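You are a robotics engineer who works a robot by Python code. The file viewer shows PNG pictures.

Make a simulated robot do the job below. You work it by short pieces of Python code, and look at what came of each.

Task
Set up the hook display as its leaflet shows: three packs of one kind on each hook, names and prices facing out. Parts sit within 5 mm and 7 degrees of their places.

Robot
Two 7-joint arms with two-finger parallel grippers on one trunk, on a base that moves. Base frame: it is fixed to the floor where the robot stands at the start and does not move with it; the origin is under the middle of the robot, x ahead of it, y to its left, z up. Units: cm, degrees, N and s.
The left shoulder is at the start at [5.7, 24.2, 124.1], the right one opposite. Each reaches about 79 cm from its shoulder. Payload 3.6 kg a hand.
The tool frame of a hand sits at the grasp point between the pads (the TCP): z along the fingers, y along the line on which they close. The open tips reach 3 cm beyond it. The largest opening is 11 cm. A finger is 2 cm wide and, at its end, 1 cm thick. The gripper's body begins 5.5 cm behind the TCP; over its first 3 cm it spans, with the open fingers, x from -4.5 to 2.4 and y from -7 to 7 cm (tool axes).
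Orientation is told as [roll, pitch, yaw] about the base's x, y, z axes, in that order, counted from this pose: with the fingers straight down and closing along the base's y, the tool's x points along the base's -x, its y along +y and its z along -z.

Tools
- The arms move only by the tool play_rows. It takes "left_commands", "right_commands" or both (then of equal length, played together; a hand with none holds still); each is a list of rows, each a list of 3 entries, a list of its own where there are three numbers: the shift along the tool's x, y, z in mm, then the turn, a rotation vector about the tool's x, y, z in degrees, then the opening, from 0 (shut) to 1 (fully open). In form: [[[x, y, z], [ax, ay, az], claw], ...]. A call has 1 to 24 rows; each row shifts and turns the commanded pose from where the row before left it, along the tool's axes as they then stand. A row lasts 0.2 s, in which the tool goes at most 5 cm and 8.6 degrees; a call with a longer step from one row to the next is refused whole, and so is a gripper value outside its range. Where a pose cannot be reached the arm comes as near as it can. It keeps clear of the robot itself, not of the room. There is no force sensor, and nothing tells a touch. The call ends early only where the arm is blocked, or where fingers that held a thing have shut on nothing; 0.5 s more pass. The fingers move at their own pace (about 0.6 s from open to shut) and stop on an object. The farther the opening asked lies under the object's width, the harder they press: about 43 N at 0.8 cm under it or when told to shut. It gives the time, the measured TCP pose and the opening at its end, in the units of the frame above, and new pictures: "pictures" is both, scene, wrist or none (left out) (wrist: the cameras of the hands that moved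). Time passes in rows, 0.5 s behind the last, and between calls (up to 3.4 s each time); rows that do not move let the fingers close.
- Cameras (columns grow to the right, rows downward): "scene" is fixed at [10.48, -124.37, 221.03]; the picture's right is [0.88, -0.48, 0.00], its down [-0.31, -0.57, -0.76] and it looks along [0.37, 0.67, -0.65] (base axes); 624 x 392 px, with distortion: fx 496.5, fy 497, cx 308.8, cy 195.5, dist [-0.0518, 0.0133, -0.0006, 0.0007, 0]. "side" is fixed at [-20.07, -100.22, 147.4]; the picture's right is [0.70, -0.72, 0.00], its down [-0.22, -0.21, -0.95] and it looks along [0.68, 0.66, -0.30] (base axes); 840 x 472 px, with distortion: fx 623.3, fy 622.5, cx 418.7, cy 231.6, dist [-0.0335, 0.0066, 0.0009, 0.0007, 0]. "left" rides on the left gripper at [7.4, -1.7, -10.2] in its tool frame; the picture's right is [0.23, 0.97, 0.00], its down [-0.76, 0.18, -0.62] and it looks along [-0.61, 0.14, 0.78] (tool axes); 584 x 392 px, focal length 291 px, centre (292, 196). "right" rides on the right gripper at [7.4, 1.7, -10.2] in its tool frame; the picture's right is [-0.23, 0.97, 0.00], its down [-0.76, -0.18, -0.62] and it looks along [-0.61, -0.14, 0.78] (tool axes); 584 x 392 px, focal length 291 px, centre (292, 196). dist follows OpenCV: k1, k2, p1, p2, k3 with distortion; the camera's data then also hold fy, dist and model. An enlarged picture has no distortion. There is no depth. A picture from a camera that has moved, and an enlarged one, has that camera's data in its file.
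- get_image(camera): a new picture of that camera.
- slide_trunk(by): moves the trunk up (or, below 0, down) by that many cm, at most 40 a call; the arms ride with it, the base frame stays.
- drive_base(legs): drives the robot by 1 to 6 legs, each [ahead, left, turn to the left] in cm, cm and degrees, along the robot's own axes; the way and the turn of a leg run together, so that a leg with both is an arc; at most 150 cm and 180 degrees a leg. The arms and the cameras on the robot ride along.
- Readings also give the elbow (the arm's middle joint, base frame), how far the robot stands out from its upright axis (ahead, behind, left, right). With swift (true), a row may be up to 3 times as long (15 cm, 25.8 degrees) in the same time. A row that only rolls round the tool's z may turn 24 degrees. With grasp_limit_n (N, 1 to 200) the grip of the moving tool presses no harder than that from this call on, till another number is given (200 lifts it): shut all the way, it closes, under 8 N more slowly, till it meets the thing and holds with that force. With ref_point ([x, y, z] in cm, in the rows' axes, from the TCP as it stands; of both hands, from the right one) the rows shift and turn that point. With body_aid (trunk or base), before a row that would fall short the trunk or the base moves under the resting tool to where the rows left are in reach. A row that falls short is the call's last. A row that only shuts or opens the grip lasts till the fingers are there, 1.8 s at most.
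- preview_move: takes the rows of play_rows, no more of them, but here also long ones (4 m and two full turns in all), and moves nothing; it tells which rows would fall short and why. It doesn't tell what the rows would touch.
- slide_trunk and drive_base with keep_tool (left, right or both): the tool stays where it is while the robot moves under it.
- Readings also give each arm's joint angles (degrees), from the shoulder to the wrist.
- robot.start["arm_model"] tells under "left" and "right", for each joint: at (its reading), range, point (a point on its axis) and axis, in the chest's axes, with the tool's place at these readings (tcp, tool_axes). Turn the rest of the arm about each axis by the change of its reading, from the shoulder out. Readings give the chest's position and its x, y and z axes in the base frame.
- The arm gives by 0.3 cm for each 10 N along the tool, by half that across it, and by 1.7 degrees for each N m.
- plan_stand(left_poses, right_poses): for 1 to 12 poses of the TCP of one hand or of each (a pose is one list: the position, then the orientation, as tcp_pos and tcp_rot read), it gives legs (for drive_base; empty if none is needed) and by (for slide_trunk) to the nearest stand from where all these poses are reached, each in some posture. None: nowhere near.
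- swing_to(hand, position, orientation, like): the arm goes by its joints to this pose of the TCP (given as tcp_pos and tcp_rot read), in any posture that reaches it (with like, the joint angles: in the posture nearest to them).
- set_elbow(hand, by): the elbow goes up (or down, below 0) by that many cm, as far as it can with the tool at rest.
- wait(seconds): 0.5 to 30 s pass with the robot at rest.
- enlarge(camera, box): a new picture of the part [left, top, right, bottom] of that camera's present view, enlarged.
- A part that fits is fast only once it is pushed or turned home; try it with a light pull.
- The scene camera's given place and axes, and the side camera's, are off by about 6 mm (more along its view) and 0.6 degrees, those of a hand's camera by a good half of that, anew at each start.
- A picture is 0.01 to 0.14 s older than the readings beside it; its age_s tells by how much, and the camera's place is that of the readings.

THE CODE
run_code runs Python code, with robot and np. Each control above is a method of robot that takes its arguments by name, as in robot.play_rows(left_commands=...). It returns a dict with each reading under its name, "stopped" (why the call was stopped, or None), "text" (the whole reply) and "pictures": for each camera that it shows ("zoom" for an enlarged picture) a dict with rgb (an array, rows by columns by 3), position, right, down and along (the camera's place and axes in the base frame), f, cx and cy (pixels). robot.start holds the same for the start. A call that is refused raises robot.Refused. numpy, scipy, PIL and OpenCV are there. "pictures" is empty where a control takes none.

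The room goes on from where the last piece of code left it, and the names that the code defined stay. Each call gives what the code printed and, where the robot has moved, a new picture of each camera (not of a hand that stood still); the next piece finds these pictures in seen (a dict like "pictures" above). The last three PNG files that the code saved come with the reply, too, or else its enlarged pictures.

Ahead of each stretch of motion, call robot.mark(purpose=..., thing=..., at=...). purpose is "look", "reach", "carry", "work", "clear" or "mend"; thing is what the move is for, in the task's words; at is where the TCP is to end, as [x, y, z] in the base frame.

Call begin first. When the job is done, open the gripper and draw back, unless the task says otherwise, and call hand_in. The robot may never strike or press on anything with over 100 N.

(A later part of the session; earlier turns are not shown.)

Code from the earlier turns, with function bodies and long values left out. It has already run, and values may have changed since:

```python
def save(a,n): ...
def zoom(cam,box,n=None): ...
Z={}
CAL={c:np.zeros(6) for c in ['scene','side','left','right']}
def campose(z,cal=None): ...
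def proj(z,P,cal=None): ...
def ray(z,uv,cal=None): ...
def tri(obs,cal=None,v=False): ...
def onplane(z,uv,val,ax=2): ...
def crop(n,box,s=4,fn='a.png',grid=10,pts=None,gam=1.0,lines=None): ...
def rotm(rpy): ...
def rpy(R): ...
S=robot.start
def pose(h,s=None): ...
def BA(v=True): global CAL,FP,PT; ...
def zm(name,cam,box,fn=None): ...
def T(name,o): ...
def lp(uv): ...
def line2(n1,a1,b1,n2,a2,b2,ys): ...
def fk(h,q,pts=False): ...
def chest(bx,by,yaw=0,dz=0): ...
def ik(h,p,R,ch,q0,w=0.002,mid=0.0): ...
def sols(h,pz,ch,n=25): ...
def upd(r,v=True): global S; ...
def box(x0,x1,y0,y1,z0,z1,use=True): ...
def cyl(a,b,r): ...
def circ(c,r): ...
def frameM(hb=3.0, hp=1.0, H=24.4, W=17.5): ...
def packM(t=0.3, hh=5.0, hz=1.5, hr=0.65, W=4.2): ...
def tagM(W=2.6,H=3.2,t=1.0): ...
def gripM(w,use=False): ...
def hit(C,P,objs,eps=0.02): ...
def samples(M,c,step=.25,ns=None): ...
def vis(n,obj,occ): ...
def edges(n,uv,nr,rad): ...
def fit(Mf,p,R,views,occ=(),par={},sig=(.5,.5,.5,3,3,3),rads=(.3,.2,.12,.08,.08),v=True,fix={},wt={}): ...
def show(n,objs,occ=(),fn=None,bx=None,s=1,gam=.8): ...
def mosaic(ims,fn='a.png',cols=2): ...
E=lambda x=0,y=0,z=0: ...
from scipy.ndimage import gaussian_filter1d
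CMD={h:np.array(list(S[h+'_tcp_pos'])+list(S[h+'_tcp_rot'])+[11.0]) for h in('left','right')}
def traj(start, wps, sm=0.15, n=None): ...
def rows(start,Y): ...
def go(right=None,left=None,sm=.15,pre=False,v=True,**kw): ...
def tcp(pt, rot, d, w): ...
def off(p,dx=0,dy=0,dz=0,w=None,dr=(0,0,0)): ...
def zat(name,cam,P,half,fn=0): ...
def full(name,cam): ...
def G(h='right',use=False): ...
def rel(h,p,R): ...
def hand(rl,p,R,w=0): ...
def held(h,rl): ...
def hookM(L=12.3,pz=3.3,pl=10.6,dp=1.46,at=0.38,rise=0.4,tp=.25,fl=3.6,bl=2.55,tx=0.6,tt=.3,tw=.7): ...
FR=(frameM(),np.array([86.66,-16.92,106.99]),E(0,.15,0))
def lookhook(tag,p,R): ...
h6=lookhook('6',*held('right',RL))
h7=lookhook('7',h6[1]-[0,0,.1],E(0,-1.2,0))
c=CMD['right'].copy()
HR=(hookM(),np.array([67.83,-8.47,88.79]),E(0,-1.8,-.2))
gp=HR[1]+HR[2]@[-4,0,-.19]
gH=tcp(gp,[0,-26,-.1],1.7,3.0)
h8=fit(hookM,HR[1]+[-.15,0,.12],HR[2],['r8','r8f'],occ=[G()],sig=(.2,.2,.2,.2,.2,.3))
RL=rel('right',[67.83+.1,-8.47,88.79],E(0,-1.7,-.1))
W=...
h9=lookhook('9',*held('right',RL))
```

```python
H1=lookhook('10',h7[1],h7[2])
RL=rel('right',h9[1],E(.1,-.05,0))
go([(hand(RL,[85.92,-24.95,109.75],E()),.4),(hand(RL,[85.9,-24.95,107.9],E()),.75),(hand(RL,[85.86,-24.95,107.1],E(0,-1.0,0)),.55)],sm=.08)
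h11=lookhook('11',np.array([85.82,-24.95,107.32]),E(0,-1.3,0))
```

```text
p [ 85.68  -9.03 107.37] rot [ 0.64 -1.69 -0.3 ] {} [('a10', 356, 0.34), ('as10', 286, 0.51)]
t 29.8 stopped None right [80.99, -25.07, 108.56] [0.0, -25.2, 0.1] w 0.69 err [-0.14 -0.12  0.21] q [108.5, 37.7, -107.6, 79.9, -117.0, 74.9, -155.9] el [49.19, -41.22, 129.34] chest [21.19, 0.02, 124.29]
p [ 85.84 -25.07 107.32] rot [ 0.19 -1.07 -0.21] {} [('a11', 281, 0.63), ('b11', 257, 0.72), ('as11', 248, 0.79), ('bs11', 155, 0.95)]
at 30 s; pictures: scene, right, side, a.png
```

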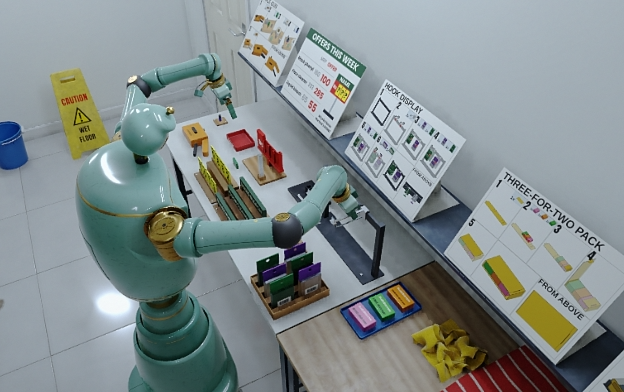

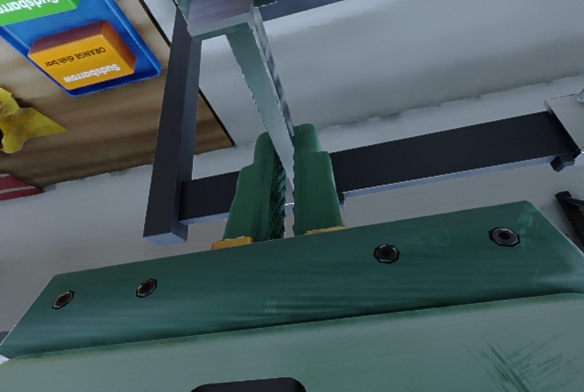

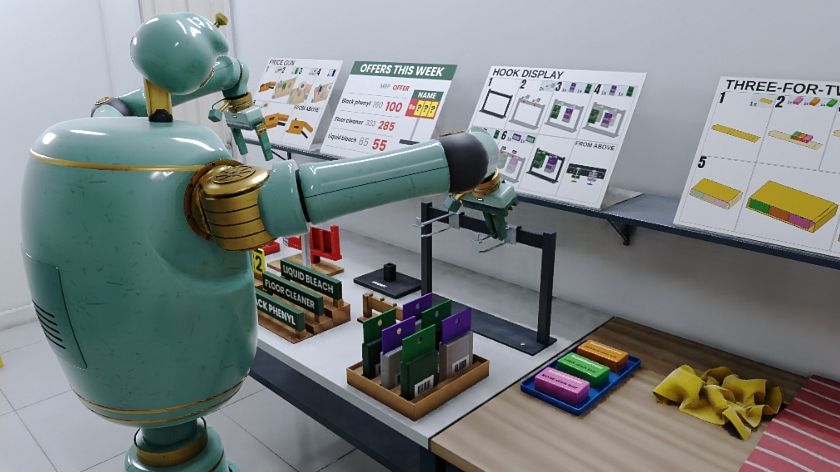

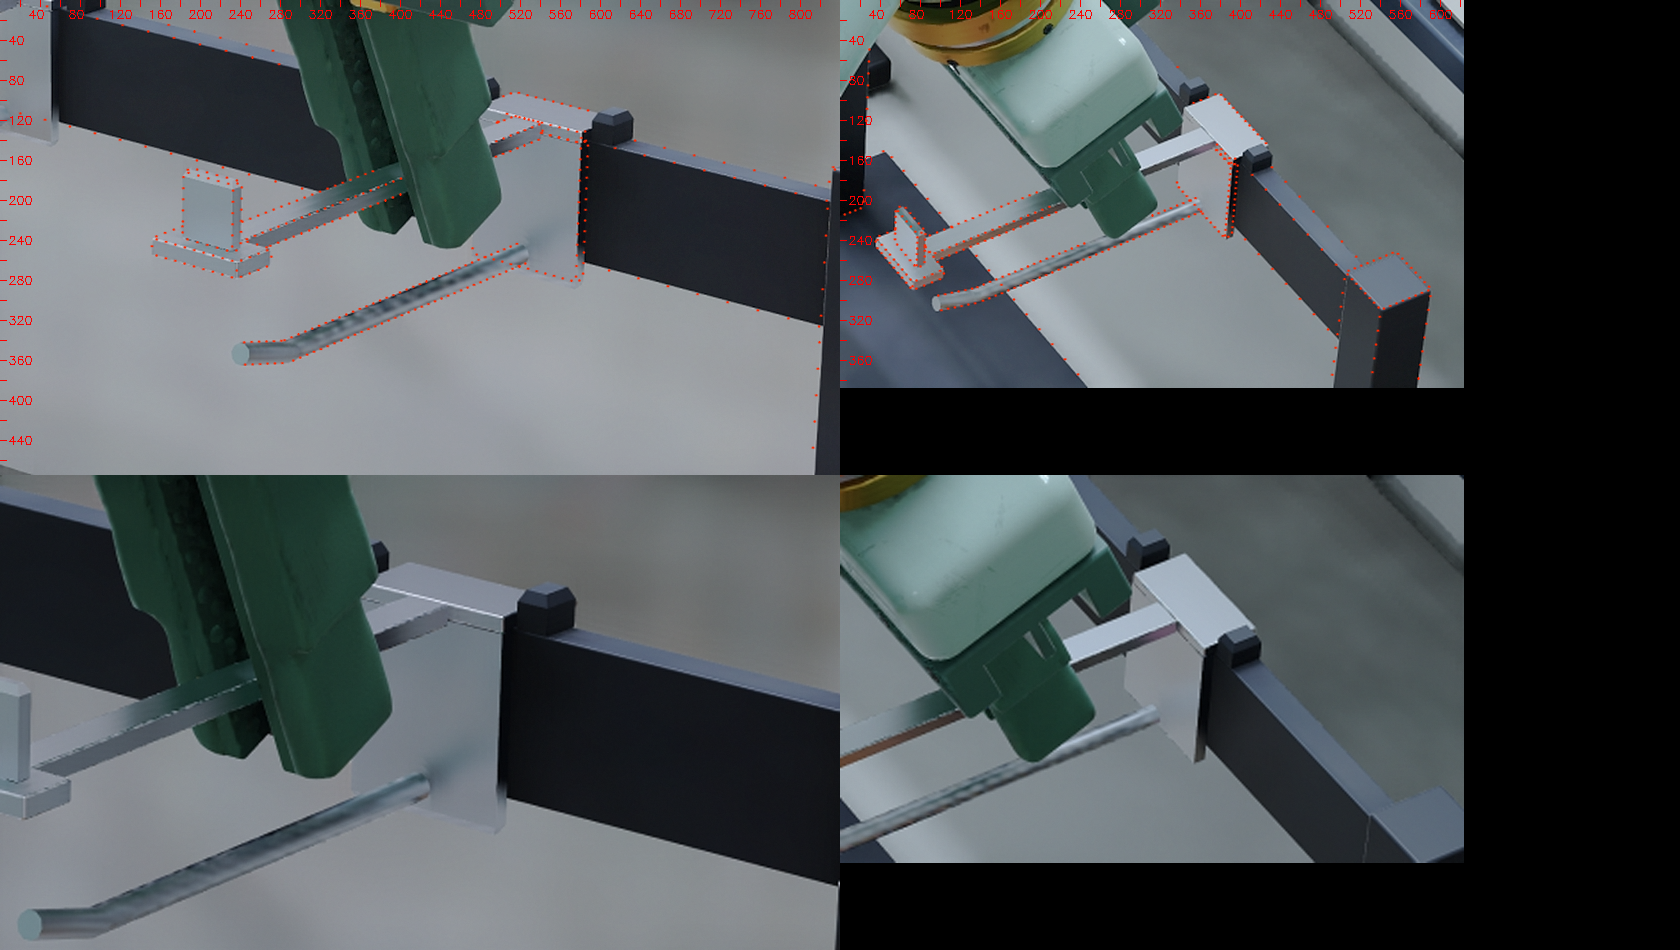

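```python
Rc=campose(Z['r2'])[1]; CAL['right'][:3]+=Rc.T@np.array([.15,.03,-.1])
zat('ta','side',[57.4,-24.8,93.5],8.5); zat('tb','scene',[57.4,-24.8,93.5],9.5)
PK={k:(packM(),np.array(p),E(0,0,-90)) for k,p in dict(LN=[52.2,-19.67,96.21],LF=[62.57,-19.62,96.21],MN=[52.25,-24.86,96.21],MF=[62.62,-24.82,96.21],RN=[52.3,-30.05,96.21],RF=[62.65,-30.0,96.21]).items()}
for k in PK:
    print(k,end=' '); PK[k]=fit(packM,PK[k][1],PK[k][2],['ta','tb','sd_tray','sc_tray'],occ=[PK[j] for j in PK if j!=k],par=dict(t=.3,hz=1.5,hr=.65,W=4.2),sig=(.2,.2,.2,1,1,1),rads=(.2,.12,.08))
mosaic([show(n,list(PK.values())) for n in['ta','tb']])
```

```text
LN p [ 52.15 -19.66  96.23] rot [ -0.18  -0.   -89.43] {'t': 0.29, 'hz': 1.57, 'hr': 0.64, 'W': 4.18} [('ta', 144, 0.4), ('tb', 135, 0.18), ('sd_tray', 135, 0.36), ('sc_tray', 145, 0.39)]
LF p [ 62.55 -19.62  96.24] rot [  0.12   0.68 -89.73] {'t': 0.28, 'hz': 1.59, 'hr': 0.64, 'W': 4.17} [('ta', 134, 0.33), ('tb', 142, 0.27), ('sd_tray', 129, 0.36), ('sc_tray', 146, 0.32)]
MN p [ 52.17 -24.86  96.23] rot [ -0.09  -0.   -89.61] {'t': 0.3, 'hz': 1.58, 'hr': 0.63, 'W': 4.18} [('ta', 148, 0.38), ('tb', 144, 0.11), ('sd_tray', 139, 0.38), ('sc_tray', 154, 0.4)]
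MF p [ 62.57 -24.82  96.25] rot [  0.04   0.28 -89.7 ] {'t': 0.29, 'hz': 1.58, 'hr': 0.63, 'W': 4.17} [('ta', 126, 0.32), ('tb', 136, 0.32), ('sd_tray', 134, 0.37), ('sc_tray', 144, 0.05)]
RN p [ 52.22 -30.06  96.23] rot [ -0.04   0.16 -89.59] {'t': 0.29, 'hz': 1.59, 'hr': 0.63, 'W': 4.18} [('ta', 144, 0.31), ('tb', 141, 0.35), ('sd_tray', 150, 0.38), ('sc_tray', 148, 0.38)]
RF p [ 62.59 -30.02  96.25] rot [  0.22   0.37 -89.92] {'t': 0.29, 'hz': 1.59, 'hr': 0.63, 'W': 4.16} [('ta', 154, 0.33), ('tb', 145, 0.36), ('sd_tray', 154, 0.38), ('sc_tray', 143, 0.37)]
at 30 s; pictures: a.png
```

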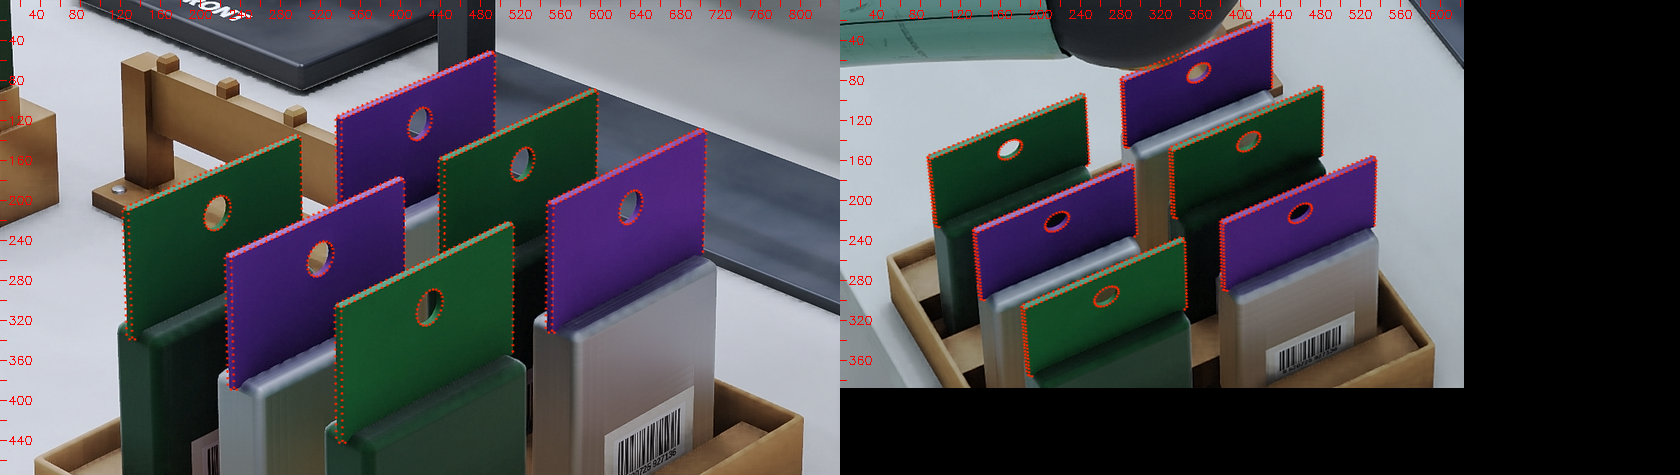

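```python
packM.__defaults__=(.29,5.0,1.59,.635,4.18)
PK={k:(packM(),)+v[1:] for k,v in PK.items()}
def traj(start,wps,sm=0.15,n=None):
    P=[np.array(start,float)]+[np.array(w[0],float) for w in wps]; t=np.concatenate([[0],np.cumsum([w[1] for w in wps])])
    pad=1.3*sm; N=n or int(np.ceil((t[-1]+2*pad)/0.2-1e-6)); tt=np.arange(-1,t[-1]+1,.01)
    X=np.stack([np.interp(tt,t,[p[i] for p in P]) for i in range(7)],1)
    if sm>0: X=gaussian_filter1d(X,sm/.01,axis=0,mode='nearest')
    ts=np.linspace(-pad,t[-1]+pad,N+1)[1:]; Y=np.stack([np.interp(ts,tt,X[:,i]) for i in range(7)],1); Y[-1]=P[-1]
    Y[:,6]=[P[int(np.clip(np.searchsorted(t,x),1,len(P)-1))][6] for x in ts]
    return Y
OW=9.35
def gpack(k): return tcp(PK[k][1]-[0,0,1.3],[0,-25,-89.7],2.0,OW)
c=CMD['right'].copy()
robot.mark(purpose='clear',thing='second hook',at=off(c,-2,0,5.5)[:3].tolist())
go([(off(c,dz=.15,w=3.5),.4)],sm=0)
CMD['right'][:3]+=[-.14,-.02,0]
g=gpack('LF')
W=[(off(c,-2.0,0,5.5,w=OW),.5),(off(g,5,-2,17,dr=(0,0,30)),1.5),(off(g,0,0,8),.8),(off(g,0,0,3.7),.45)]
go(W,pre=True)
robot.mark(purpose='reach',thing='first purple pack',at=g[:3].tolist())
go(W)
def lookpick(tag,k):
    zm('r'+tag,'right',[110,0,474,245],0); full('rf'+tag,'right'); zat('a'+tag,'side',PK[k][1]+[0,0,0],5.5); zat('b'+tag,'scene',PK[k][1],7)
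    oc=[PK[j] for j in PK if j!=k]
    q=fit(packM,PK[k][1],PK[k][2],['r'+tag,'rf'+tag],occ=oc+[G()],sig=(.3,.3,.3,.3,.3,.5))
    f=fit(lambda:gripM(S['right_width'],True),*pose('right'),['r'+tag],sig=(.2,.2,.2,.05,.05,.05))
    print('pack-fingers (hand cam)',q[1]-f[1],' by CMD',PK[k][1]-CMD['right'][:3])
    mosaic([show('a'+tag,[PK[k],G(use=True)],oc),show('b'+tag,[PK[k],G(use=True)],oc),show('r'+tag,[q,f])])
    return q,f
q,f=lookpick('12','LF')
```

```text
t 30.9 stopped None right [81.06, -24.93, 108.59] [0.0, -25.2, 0.1] w 3.48 err [-0.07  0.02  0.09] q [108.6, 37.6, -107.6, 80.1, -117.1, 75.0, -155.8] el [49.02, -41.24, 128.87] chest [21.31, -0.03, 124.31]
19 rows; max step [(np.float64(24.9), np.float64(7.6))]
every row is in reach
t 35.2 stopped None right [62.49, -18.64, 100.52] [-0.2, -25.2, -89.5] w 9.32 err [-0.06  0.13  0.07] q [103.8, 27.1, -111.6, 102.8, -133.0, 117.1, -55.1] el [51.64, -36.02, 126.86] chest [21.35, -0.05, 124.19]
p [ 62.42 -19.65  96.2 ] rot [ -0.11  -0.6  -89.65] {} [('r12', 133, 0.36), ('rf12', 131, 0.4)]
p [ 62.4  -18.75 100.57] rot [-179.79   25.2    90.5 ] {} [('r12', 77, 0.66)]
pack-fingers (hand cam) [ 0.018 -0.903 -4.367]  by CMD [ 0.004 -0.845 -4.213]
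at 35 s; pictures: scene, right, side, a.png
```

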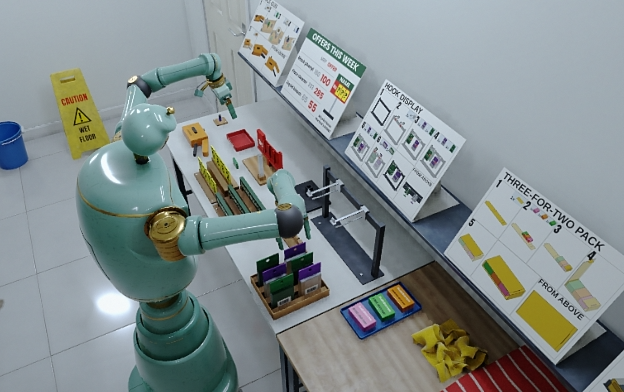

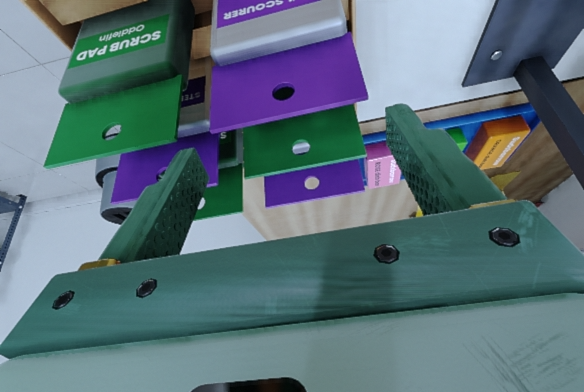

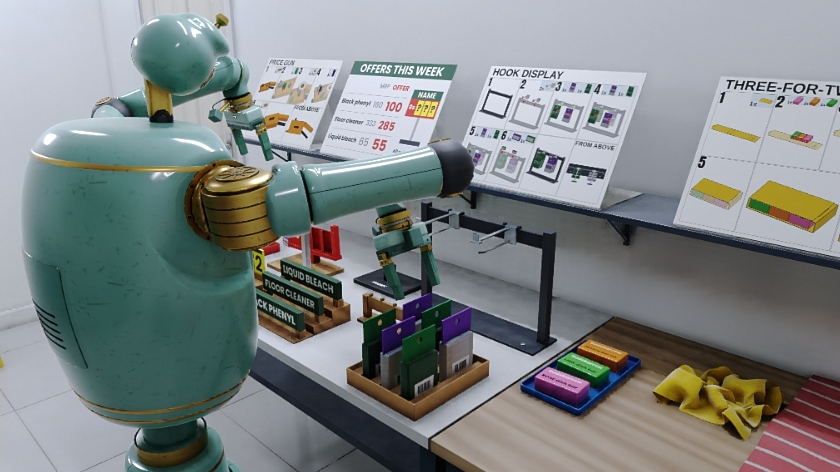

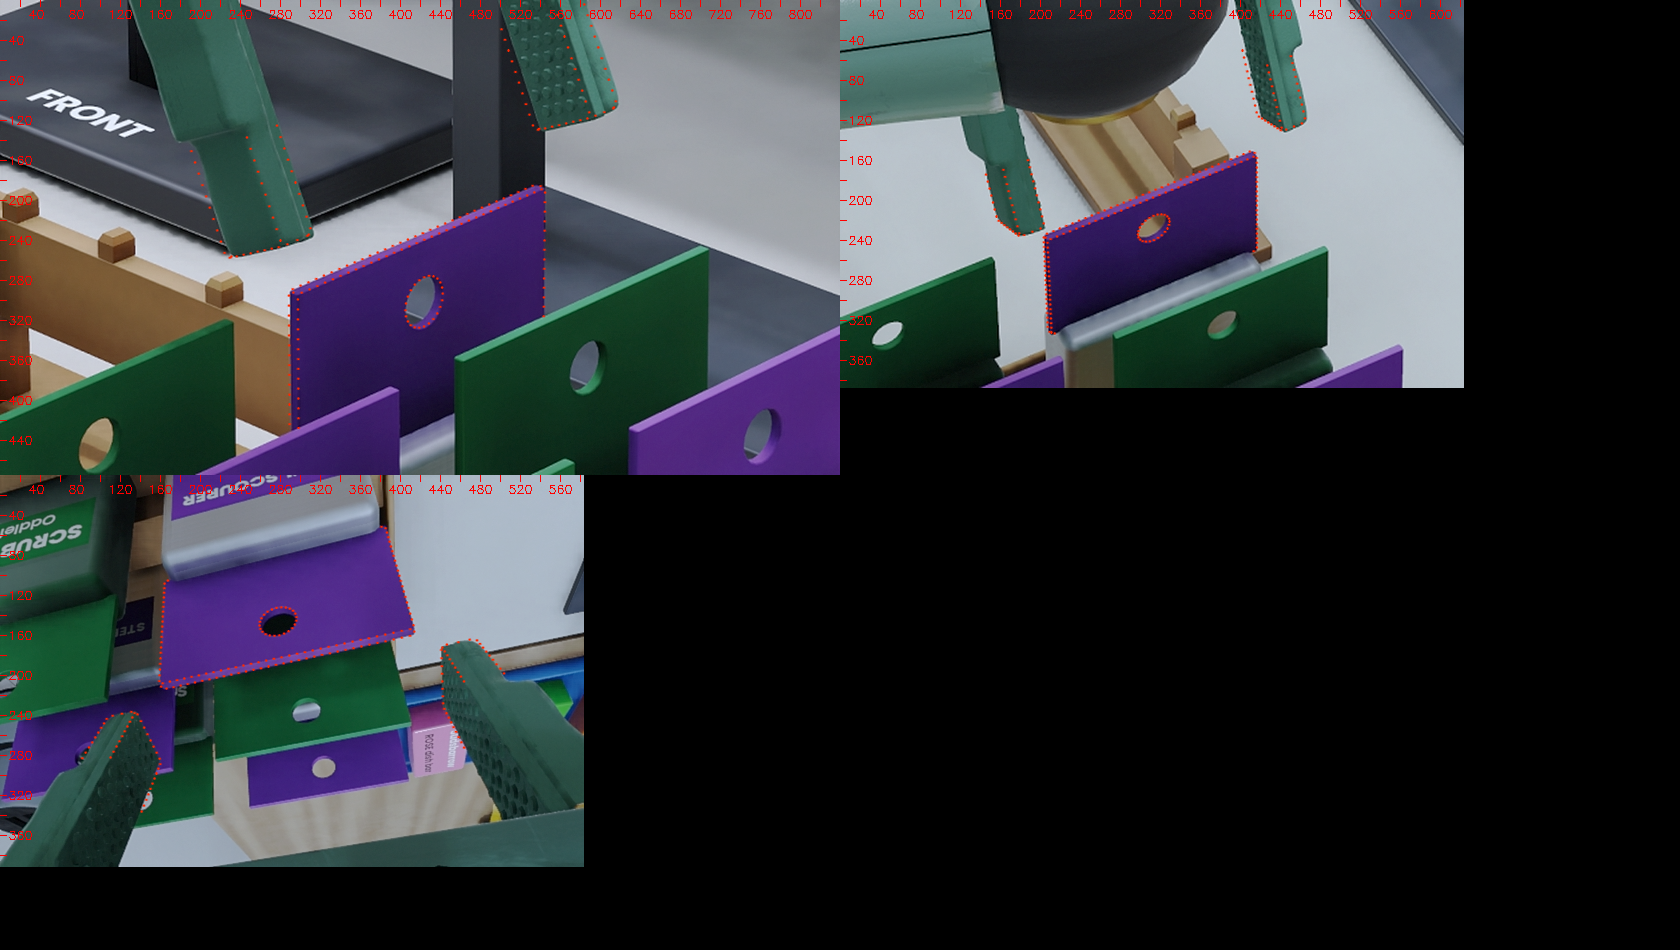

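```python
H1=lookhook('13',h7[1],h7[2]); H2=lookhook('14',h11[1],E(0,-1.8,0))
def pegpt(H,s):  # peg centre s cm ahead of the saddle's face
    return H[1]+H[2]@np.array([-s,0,-3.3+max(0,s-9.0)*.25])
for H in(H1,H2): print([pegpt(H,s).round(2) for s in(10.6,9,2)])
go([(off(g,dz=-.08),.6)],sm=.1)
go([(off(g,dz=-.08,w=0),.2)],sm=0,grasp_limit_n=20)
q,f=lookpick('15','LF')
```

```text
p [ 85.8   -8.94 107.33] rot [ 0.51 -1.78 -0.31] {} [('a13', 226, 0.33), ('b13', 363, 0.71), ('as13', 228, 0.54), ('bs13', 255, 0.66)]
p [ 85.76 -25.11 107.34] rot [ 0.34 -1.62 -0.13] {} [('a14', 342, 0.61), ('b14', 357, 0.67), ('as14', 303, 0.54), ('bs14', 249, 0.93)]
[array([ 75.3 ,  -8.85, 104.1 ]), array([ 76.91,  -8.86, 103.75]), array([ 83.91,  -8.9 , 103.97])]
[array([ 75.24, -25.07, 104.14]), array([ 76.85, -25.07, 103.78]), array([ 83.85, -25.09, 103.98])]
t 36.7 stopped None right [62.52, -18.86, 96.61] [-0.2, -25.2, -89.5] w 9.32 err [-0.03 -0.09 -0.06] q [99.2, 26.3, -112.8, 100.8, -135.2, 113.5, -52.6] el [52.32, -35.71, 124.4] chest [21.35, -0.04, 124.19]
t 37.7 stopped None right [62.5, -18.84, 96.64] [-0.2, -25.2, -89.4] w 8.31 err [-0.05 -0.07 -0.03] q [99.3, 26.3, -112.8, 100.9, -135.1, 113.5, -52.7] el [52.21, -35.87, 124.7] chest [21.34, -0.05, 124.19]
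p [ 62.56 -19.77  96.17] rot [ -0.3   -0.97 -89.9 ] {} [('r15', 120, 0.36), ('rf15', 117, 0.39)]
p [ 62.56 -18.89  96.84] rot [-179.82   25.2    90.57] {} [('r15', 60, 0.41)]
pack-fingers (hand cam) [-0.    -0.886 -0.669]  by CMD [ 0.004 -0.845 -0.433]
at 38 s; pictures: scene, right, side, a.png
```

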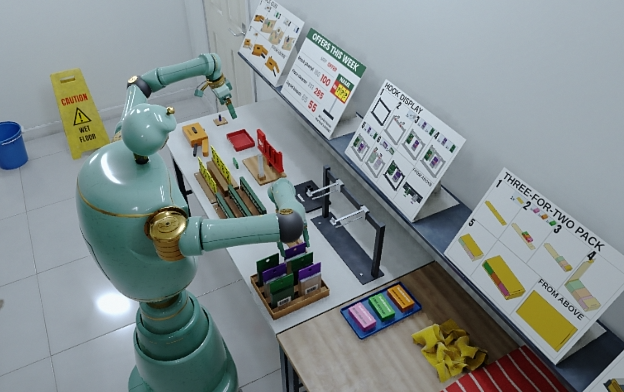

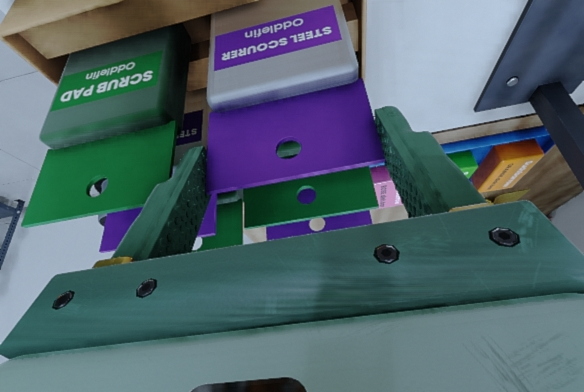

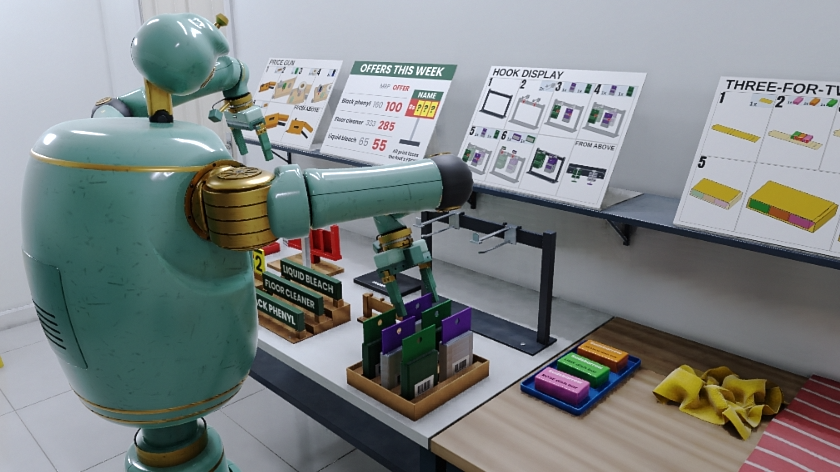

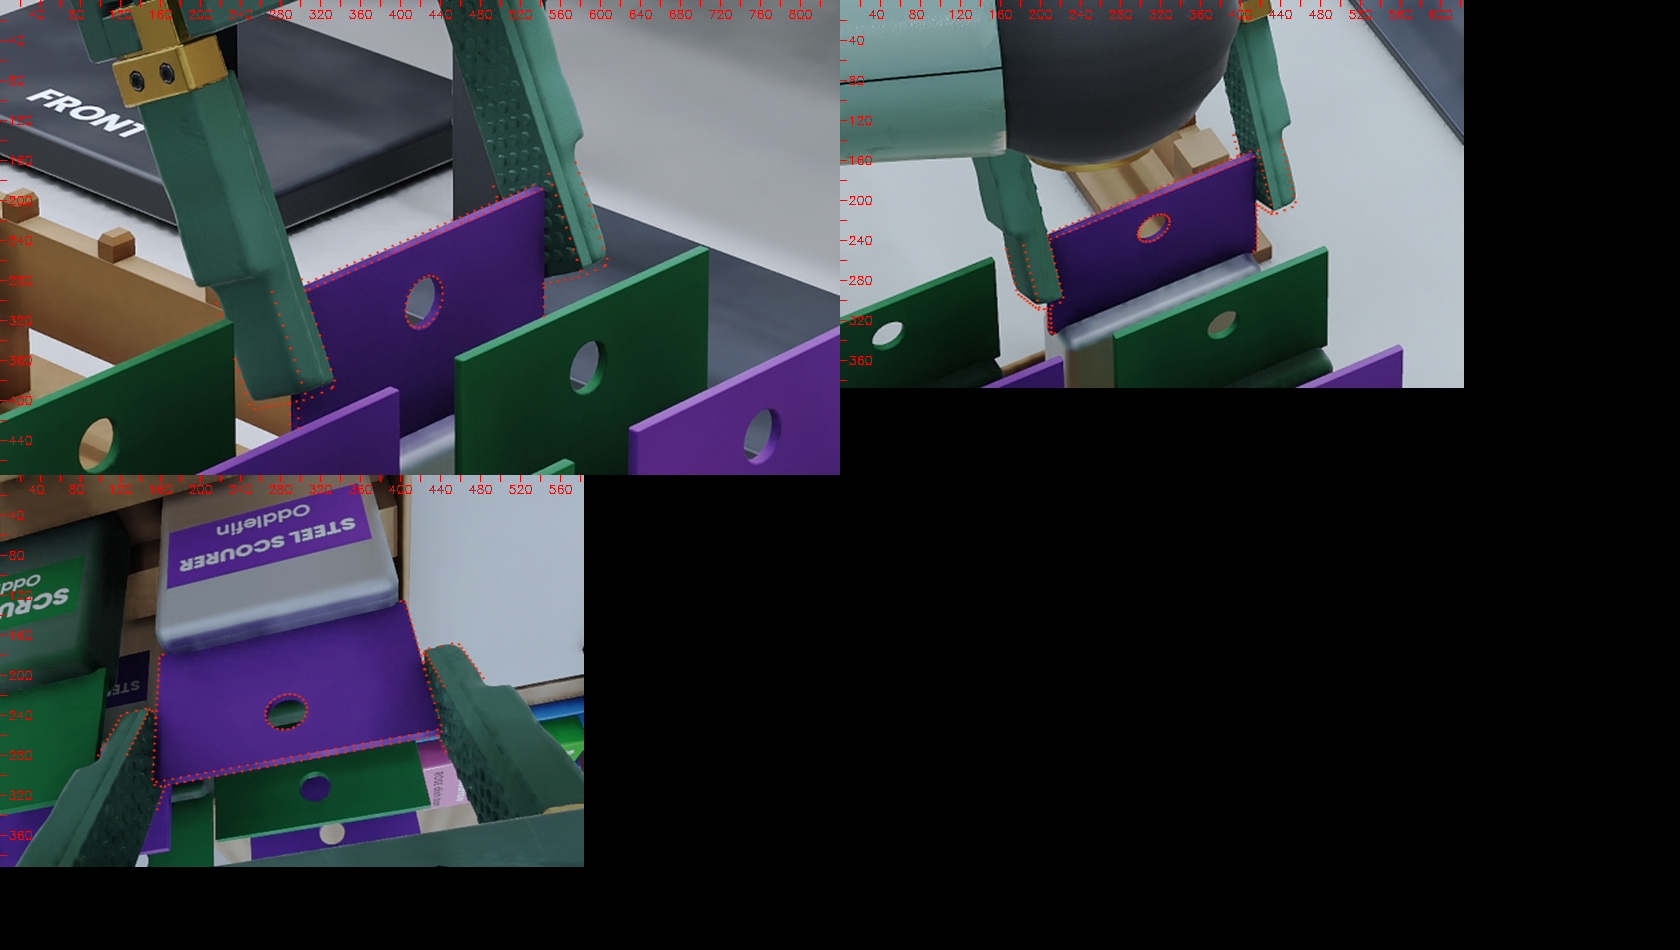

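```python
def at_peg(H,s,dz=0): return pegpt(H,min(s,10.6))+[-max(0,s-10.6),0,1.59+dz]
k='LF'; p0=PK[k][1].copy(); RL=rel('right',p0,E(0,0,-89.7))
t=at_peg(H2,11.6)
W=[(hand(RL,p0+[0,0,3.5],E(0,0,-89.7)),.5),(hand(RL,p0+[0,0,15.3],E(0,0,-89.7)),.75),(hand(RL,[66,-22.5,112],E(0,0,-45)),1.1),(hand(RL,[70.3,t[1],111],E(0,0,0)),1.1),(hand(RL,[70.8,t[1],t[2]],E()),.55),(hand(RL,t,E()),.5)]
Y=go(W,sm=.11,pre=True); print(Y['right'][:,[0,1,2,5]].round(1).tolist())
robot.mark(purpose='carry',thing='first purple pack',at=hand(RL,at_peg(H2,1.8,-.38),E())[:3].tolist())
go(W,sm=.11); del PK[k]
HUNG=[]
def lookpack(tag,H,pp=None):
    p,R=pp or held('right',RL); hole=p-[0,0,1.6]
    zm('r'+tag,'right',[150,30,450,232],0); full('rf'+tag,'right'); zat('a'+tag,'side',hole,5); zat('b'+tag,'scene',hole,7)
    oc=[G(),FR]+HUNG
    print('fixed pack',end=' '); q=fit(packM,p,R,['a'+tag,'b'+tag],occ=oc+[H],sig=(.3,.3,.3,1,2,1))
    print('hand  pack',end=' '); q2=fit(packM,q[1],q[2],['r'+tag,'rf'+tag],occ=oc+[H],sig=(.3,.3,.3,1,2,1))
    print('hand  hook',end=' '); h=fit(hookM,H[1]+q2[1]-q[1],H[2],['r'+tag,'rf'+tag],occ=oc+[q2],sig=(.2,.2,.2,.1,.1,.1))
    print('expected',p.round(2),'hole',(q[1]-1.59*q[2][:,2]).round(2),'peg there',pegpt(H,min(10.6,85.9-q[1][0])).round(2),'hand cam: hole-peg',(q2[1]-1.59*q2[2][:,2]-pegpt(h,min(10.6,85.9-q[1][0]))).round(2))
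    mosaic([show('a'+tag,[q,H],oc),show('b'+tag,[q,H],oc),show('r'+tag,[q2,h],oc)])
    return q
q=lookpack('16',H2)
```

```text
24 rows; max step [(np.float64(31.1), np.float64(8.2))]
every row is in reach
[[62.5, -18.8, 97.2, -89.7], [62.5, -18.8, 98.5, -89.7], [62.5, -18.8, 100.1, -89.7], [62.5, -18.8, 102.6, -89.7], [62.5, -18.8, 105.7, -89.7], [62.6, -18.8, 108.9, -89.6], [62.7, -18.9, 111.3, -87.9], [63.1, -19.4, 112.0, -81.4], [63.6, -19.9, 112.1, -73.4], [64.1, -20.5, 112.2, -65.3], [64.6, -21.0, 112.3, -57.2], [65.2, -21.6, 112.4, -49.1], [65.8, -22.2, 112.3, -40.9], [66.5, -22.8, 112.2, -32.8], [67.2, -23.3, 112.0, -24.6], [68.0, -23.9, 111.8, -16.5], [68.7, -24.5, 111.6, -8.4], [69.3, -24.9, 111.1, -1.9], [69.6, -25.1, 109.5, -0.1], [69.8, -25.1, 107.7, -0.0], [70.4, -25.1, 106.4, 0.0], [71.6, -25.1, 106.2, 0.0], [72.9, -25.1, 106.2, 0.0], [73.4, -25.1, 106.2, 0.0]]
t 43.0 stopped None right [73.41, -25.23, 106.13] [0.0, -24.7, 0.0] w 8.31 err [ 0.01 -0.16 -0.03] q [111.5, 47.5, -112.2, 102.2, -124.2, 74.8, -142.0] el [45.61, -45.62, 128.97] chest [21.32, -0.06, 124.22]
fixed pack p [ 74.26 -25.07 105.59] rot [ 0.08  0.46 -0.2 ] {} [('a16', 96, 0.27), ('b16', 14, 1.24)]
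hand  pack p [ 74.2  -25.29 105.42] rot [-0.05 -0.25 -0.11] {} [('r16', 121, 0.33), ('rf16', 118, 0.39)]
hand  hook p [ 85.93 -25.26 107.03] rot [-0.67 -1.7  -0.19] {} [('r16', 84, 0.58), ('rf16', 85, 0.42)]
expected [ 74.24 -25.07 105.73] hole [ 74.25 -25.06 104.  ] peg there [ 75.24 -25.07 104.14] hand cam: hole-peg [-1.22 -0.03  0.01]
at 43 s; pictures: scene, right, side, a.png
```

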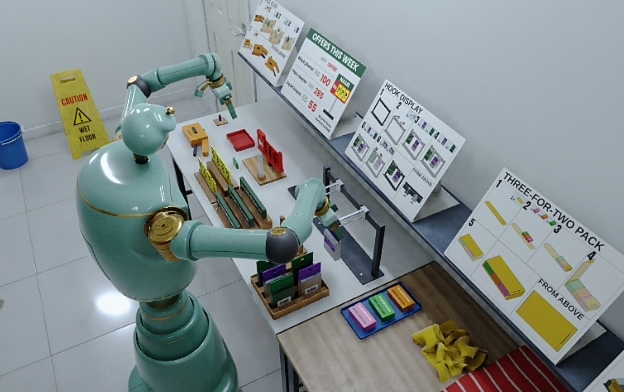

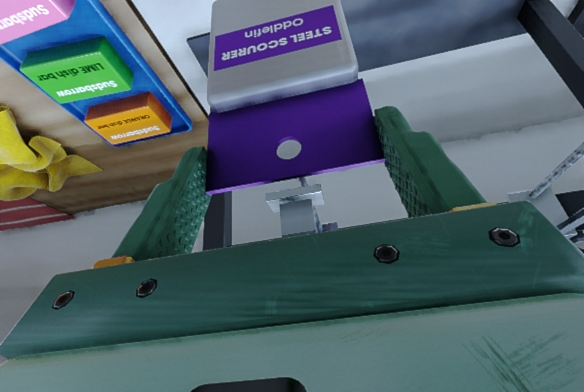

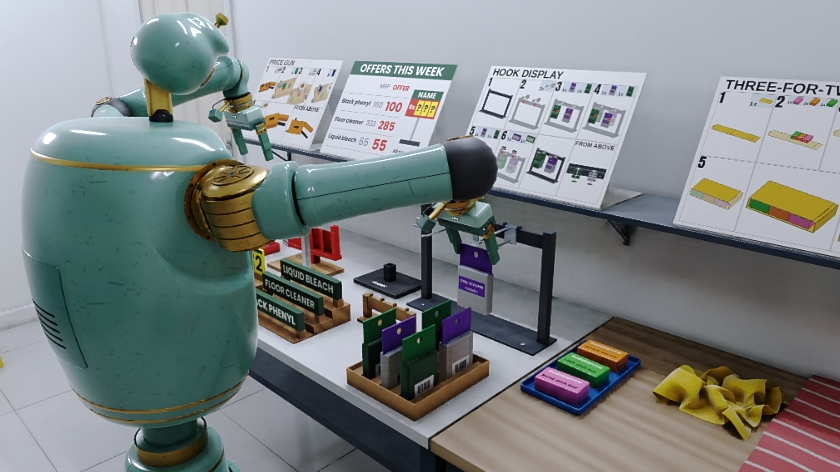

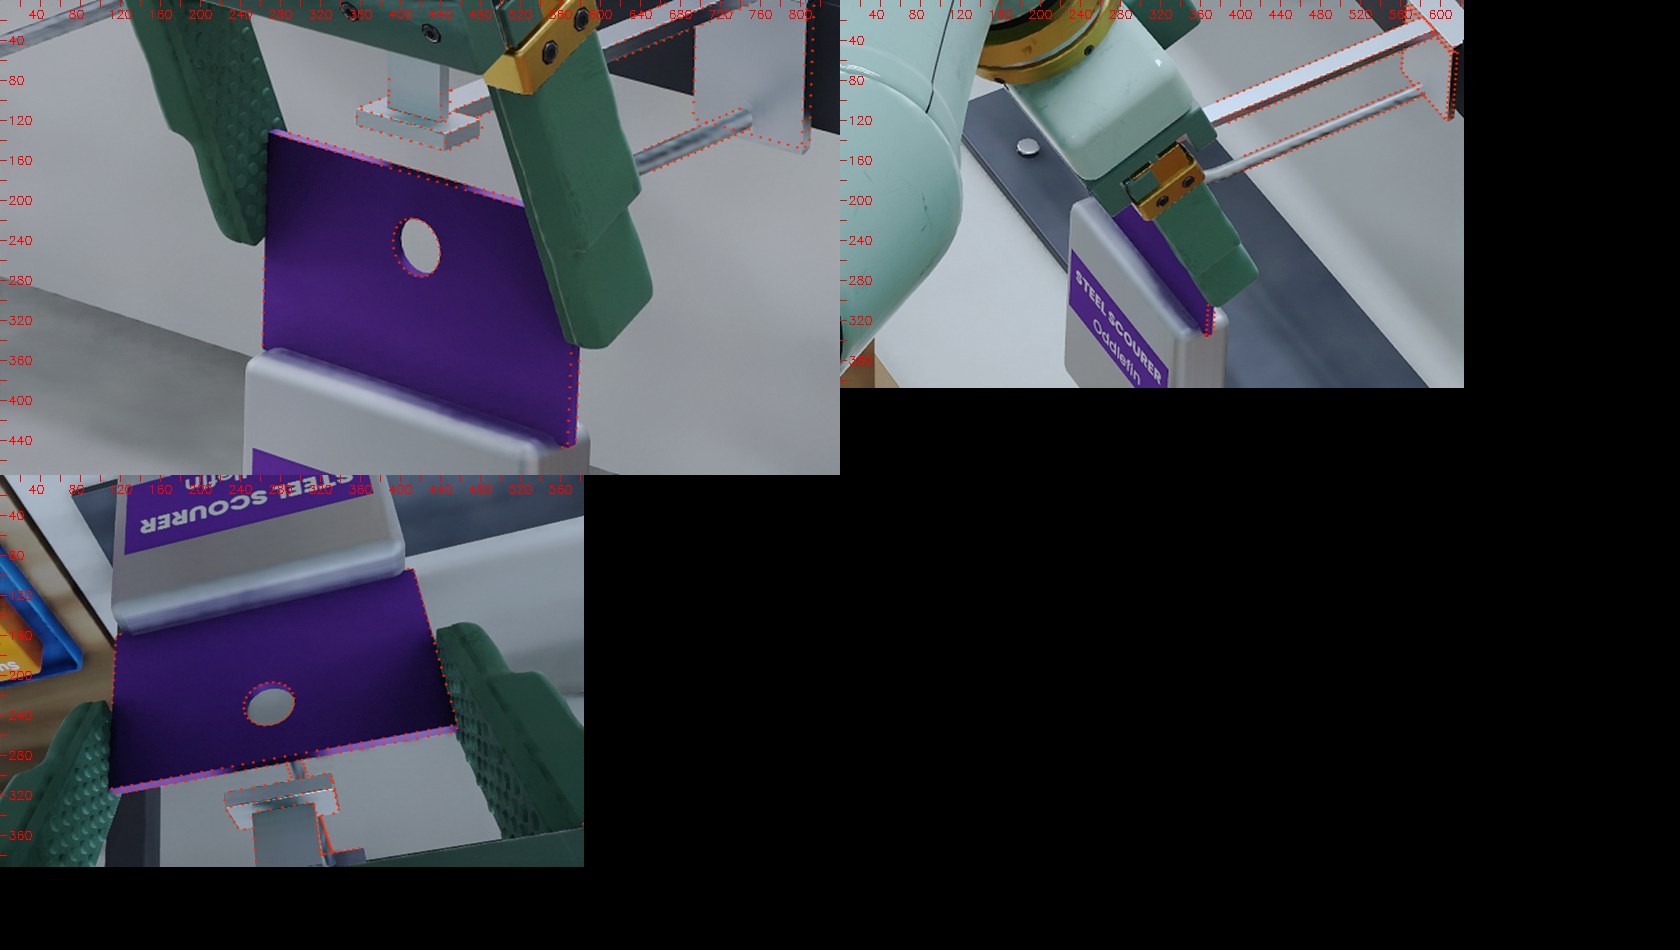

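```python
RL=rel('right',[74.24,-25.08,105.64],E(0,.2,-.15))
def thread(H,s):
    return [(hand(RL,at_peg(H,10.5),E()),.35),(hand(RL,at_peg(H,9.0),E()),.5),(hand(RL,at_peg(H,s+.1),E()),max(.4,(9-s)/7)),(hand(RL,at_peg(H,s,-.33),E()),.3)]
go(thread(H2,1.85),sm=.08)
q=lookpack('17',H2)
```

```text
t 45.6 stopped None right [83.16, -25.24, 105.76] [0.2, -25.3, -0.1] w 8.31 err [ 0.   -0.16 -0.  ] q [105.2, 34.2, -108.7, 72.5, -114.5, 70.1, -157.5] el [50.13, -39.6, 127.54] chest [21.33, -0.05, 124.22]
fixed pack p [ 84.04 -25.11 105.16] rot [ 0.32 -0.15 -0.25] {} [('a17', 85, 0.31), ('b17', 13, 0.38)]
hand  pack p [ 84.04 -25.32 105.2 ] rot [ 0.64  0.33 -0.94] {} [('r17', 82, 0.75), ('rf17', 84, 0.44)]
hand  hook p [ 85.75 -25.18 107.18] rot [-0.18 -2.23  0.04] {} [('r17', 175, 0.57), ('rf17', 181, 0.39)]
expected [ 84.   -25.09 105.24] hole [ 84.05 -25.1  103.57] peg there [ 83.99 -25.09 103.98] hand cam: hole-peg [ 0.01 -0.11 -0.21]
at 46 s; pictures: scene, right, side, a.png
```

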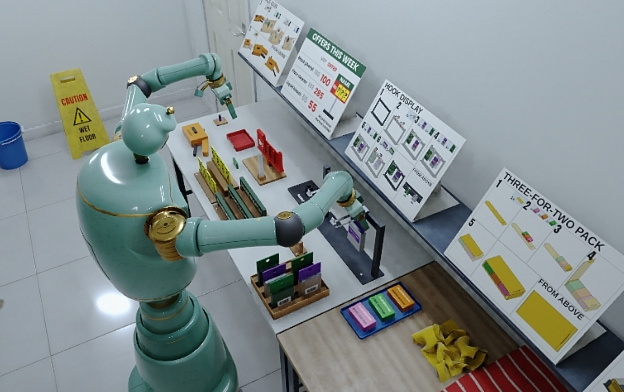

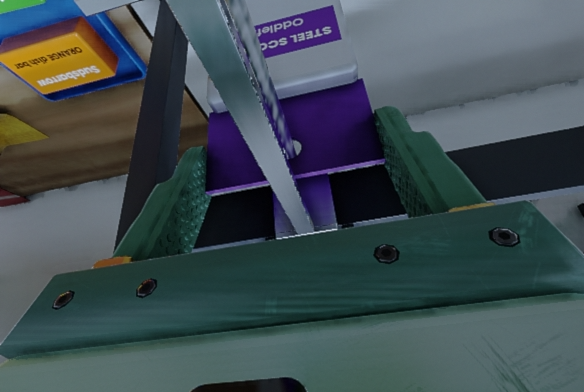

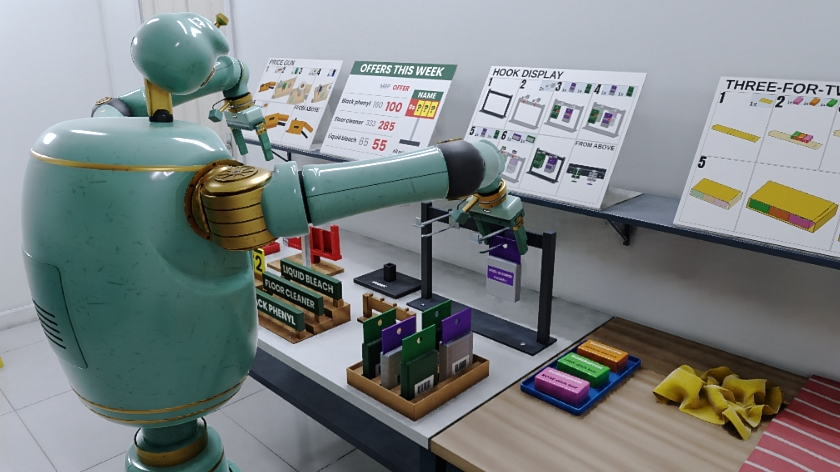

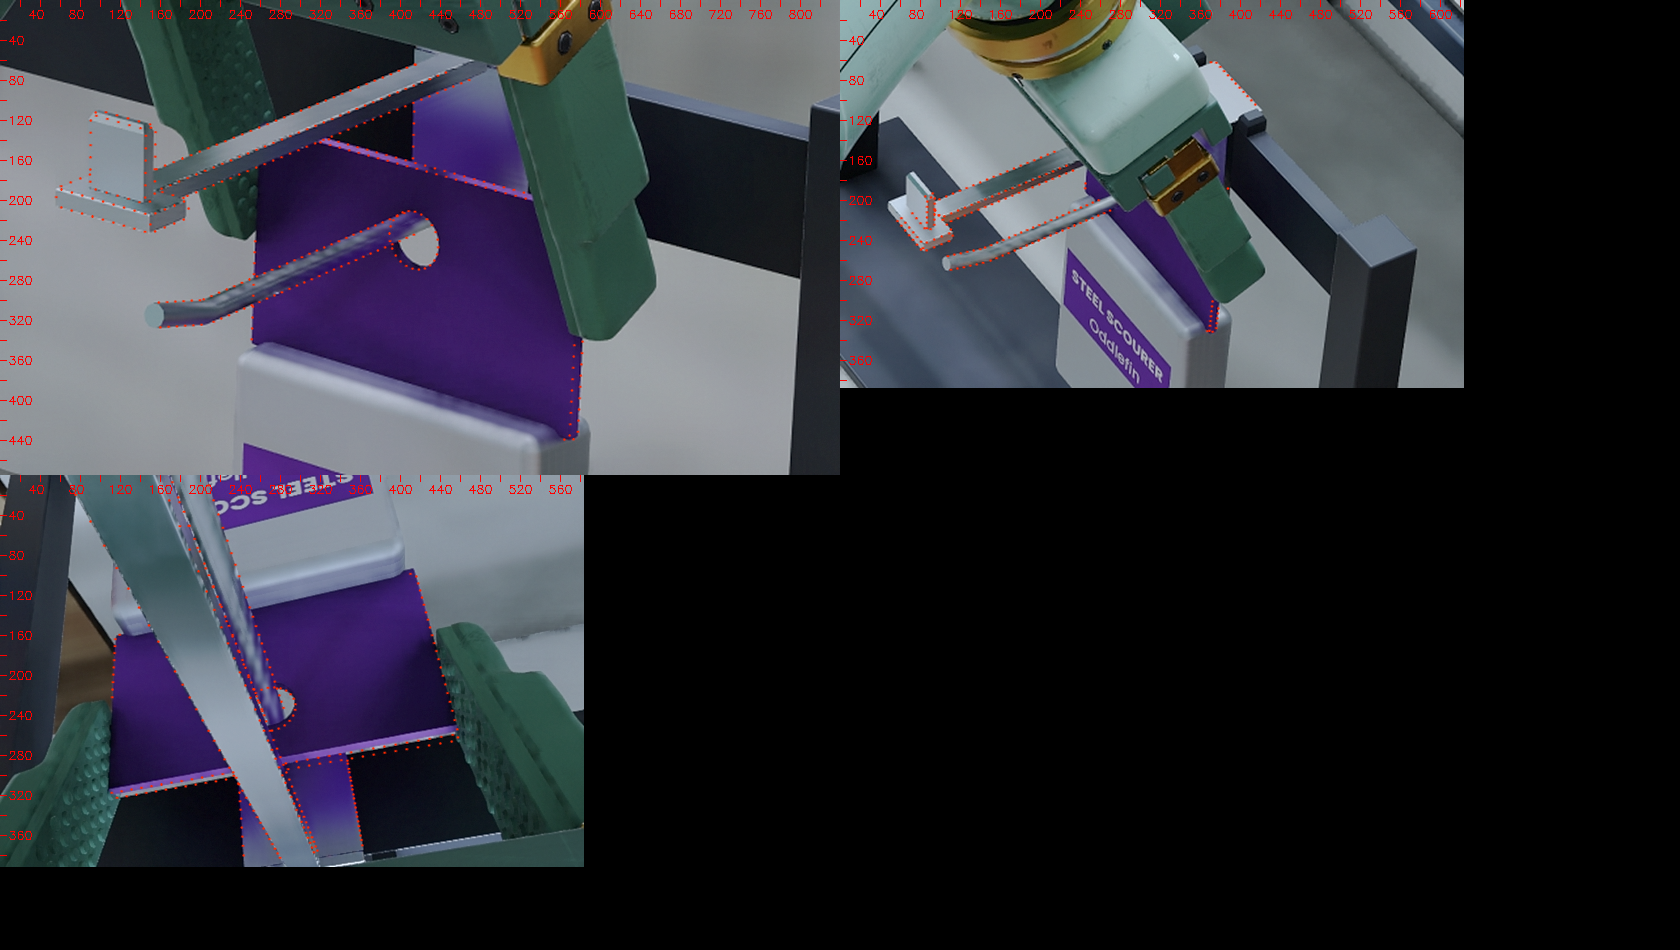

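```python
def release_and_reach(k,done,nxt,pre=False,stop=0):
    global g
    c=CMD['right'].copy(); g=off(gpack(k),dz=-.15)
    robot.mark(purpose='clear',thing=done,at=off(c,-4,0,7.3)[:3].tolist())
    go([(off(c,w=OW),.2)],sm=0)
    up=off(c,-4,0,7.3,w=OW); mid=off(g,0,0,0,dr=(0,0,28)); mid[:3]=.28*up[:3]+.72*g[:3]; mid[2]=112
    if mid[0]>67: mid[0]=67
    W=[(up,.6),(mid,1.55),(off(g,0,0,6.5),.8),(off(g,0,0,stop),.75)]
    go(W,sm=.12,pre=True)
    robot.mark(purpose='reach',thing=nxt,at=g[:3].tolist())
    go(W,sm=.12)
def lookhung(tag,qs):
    out=[]; ims=[]
    c=np.mean([q[1] for q in qs],0)-[0,0,3]
    zat('a'+tag,'side',c,7); zat('b'+tag,'scene',c,8)
    for q in qs: out.append(fit(packM,q[1],q[2],['a'+tag,'b'+tag],occ=[G(),FR,H1,H2]+[o for o in HUNG if o is not q],sig=(.3,.2,.2,2,2,6),rads=(.5,.3,.2,.12,.08)))
    mosaic([show(n+tag,out,[G(),FR,H1,H2]) for n in'ab'],'b.png'); return out
HUNG.append(q)
release_and_reach('LN','first purple pack','first green pack')
lookpick('18','LN'); o=lookhung('19',[HUNG[-1]])
```

```text
t 46.4 stopped None right [83.13, -25.25, 105.74] [0.2, -25.2, -0.1] w 9.31 err [-0.03 -0.17 -0.02] q [105.2, 34.3, -108.8, 72.6, -114.5, 70.1, -157.6] el [50.13, -39.6, 127.54] chest [21.32, -0.06, 124.22]
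21 rows; max step [(np.float64(28.1), np.float64(7.6))]
every row is in reach
t 51.1 stopped None right [52.25, -18.8, 96.48] [-0.1, -25.1, -89.3] w 9.31 err [ 0.1   0.01 -0.11] q [98.4, 30.1, -114.1, 123.9, -138.6, 116.9, -35.0] el [51.34, -37.75, 124.28] chest [21.37, -0.06, 124.4]
p [ 52.08 -19.63  96.16] rot [ -0.24  -1.66 -89.98] {} [('r18', 120, 0.39), ('rf18', 117, 0.42)]
p [ 52.06 -18.49  96.82] rot [-179.91   25.1    90.69] {} [('r18', 50, 0.37)]
pack-fingers (hand cam) [ 0.013 -1.137 -0.659]  by CMD [ 0.004 -0.845 -0.363]
p [ 83.98 -25.15 105.17] rot [ 0.79 -1.42 -0.2 ] {} [('a19', 129, 0.34), ('b19', 134, 0.37)]
at 51 s; pictures: scene, right, side, a.png, b.png
```

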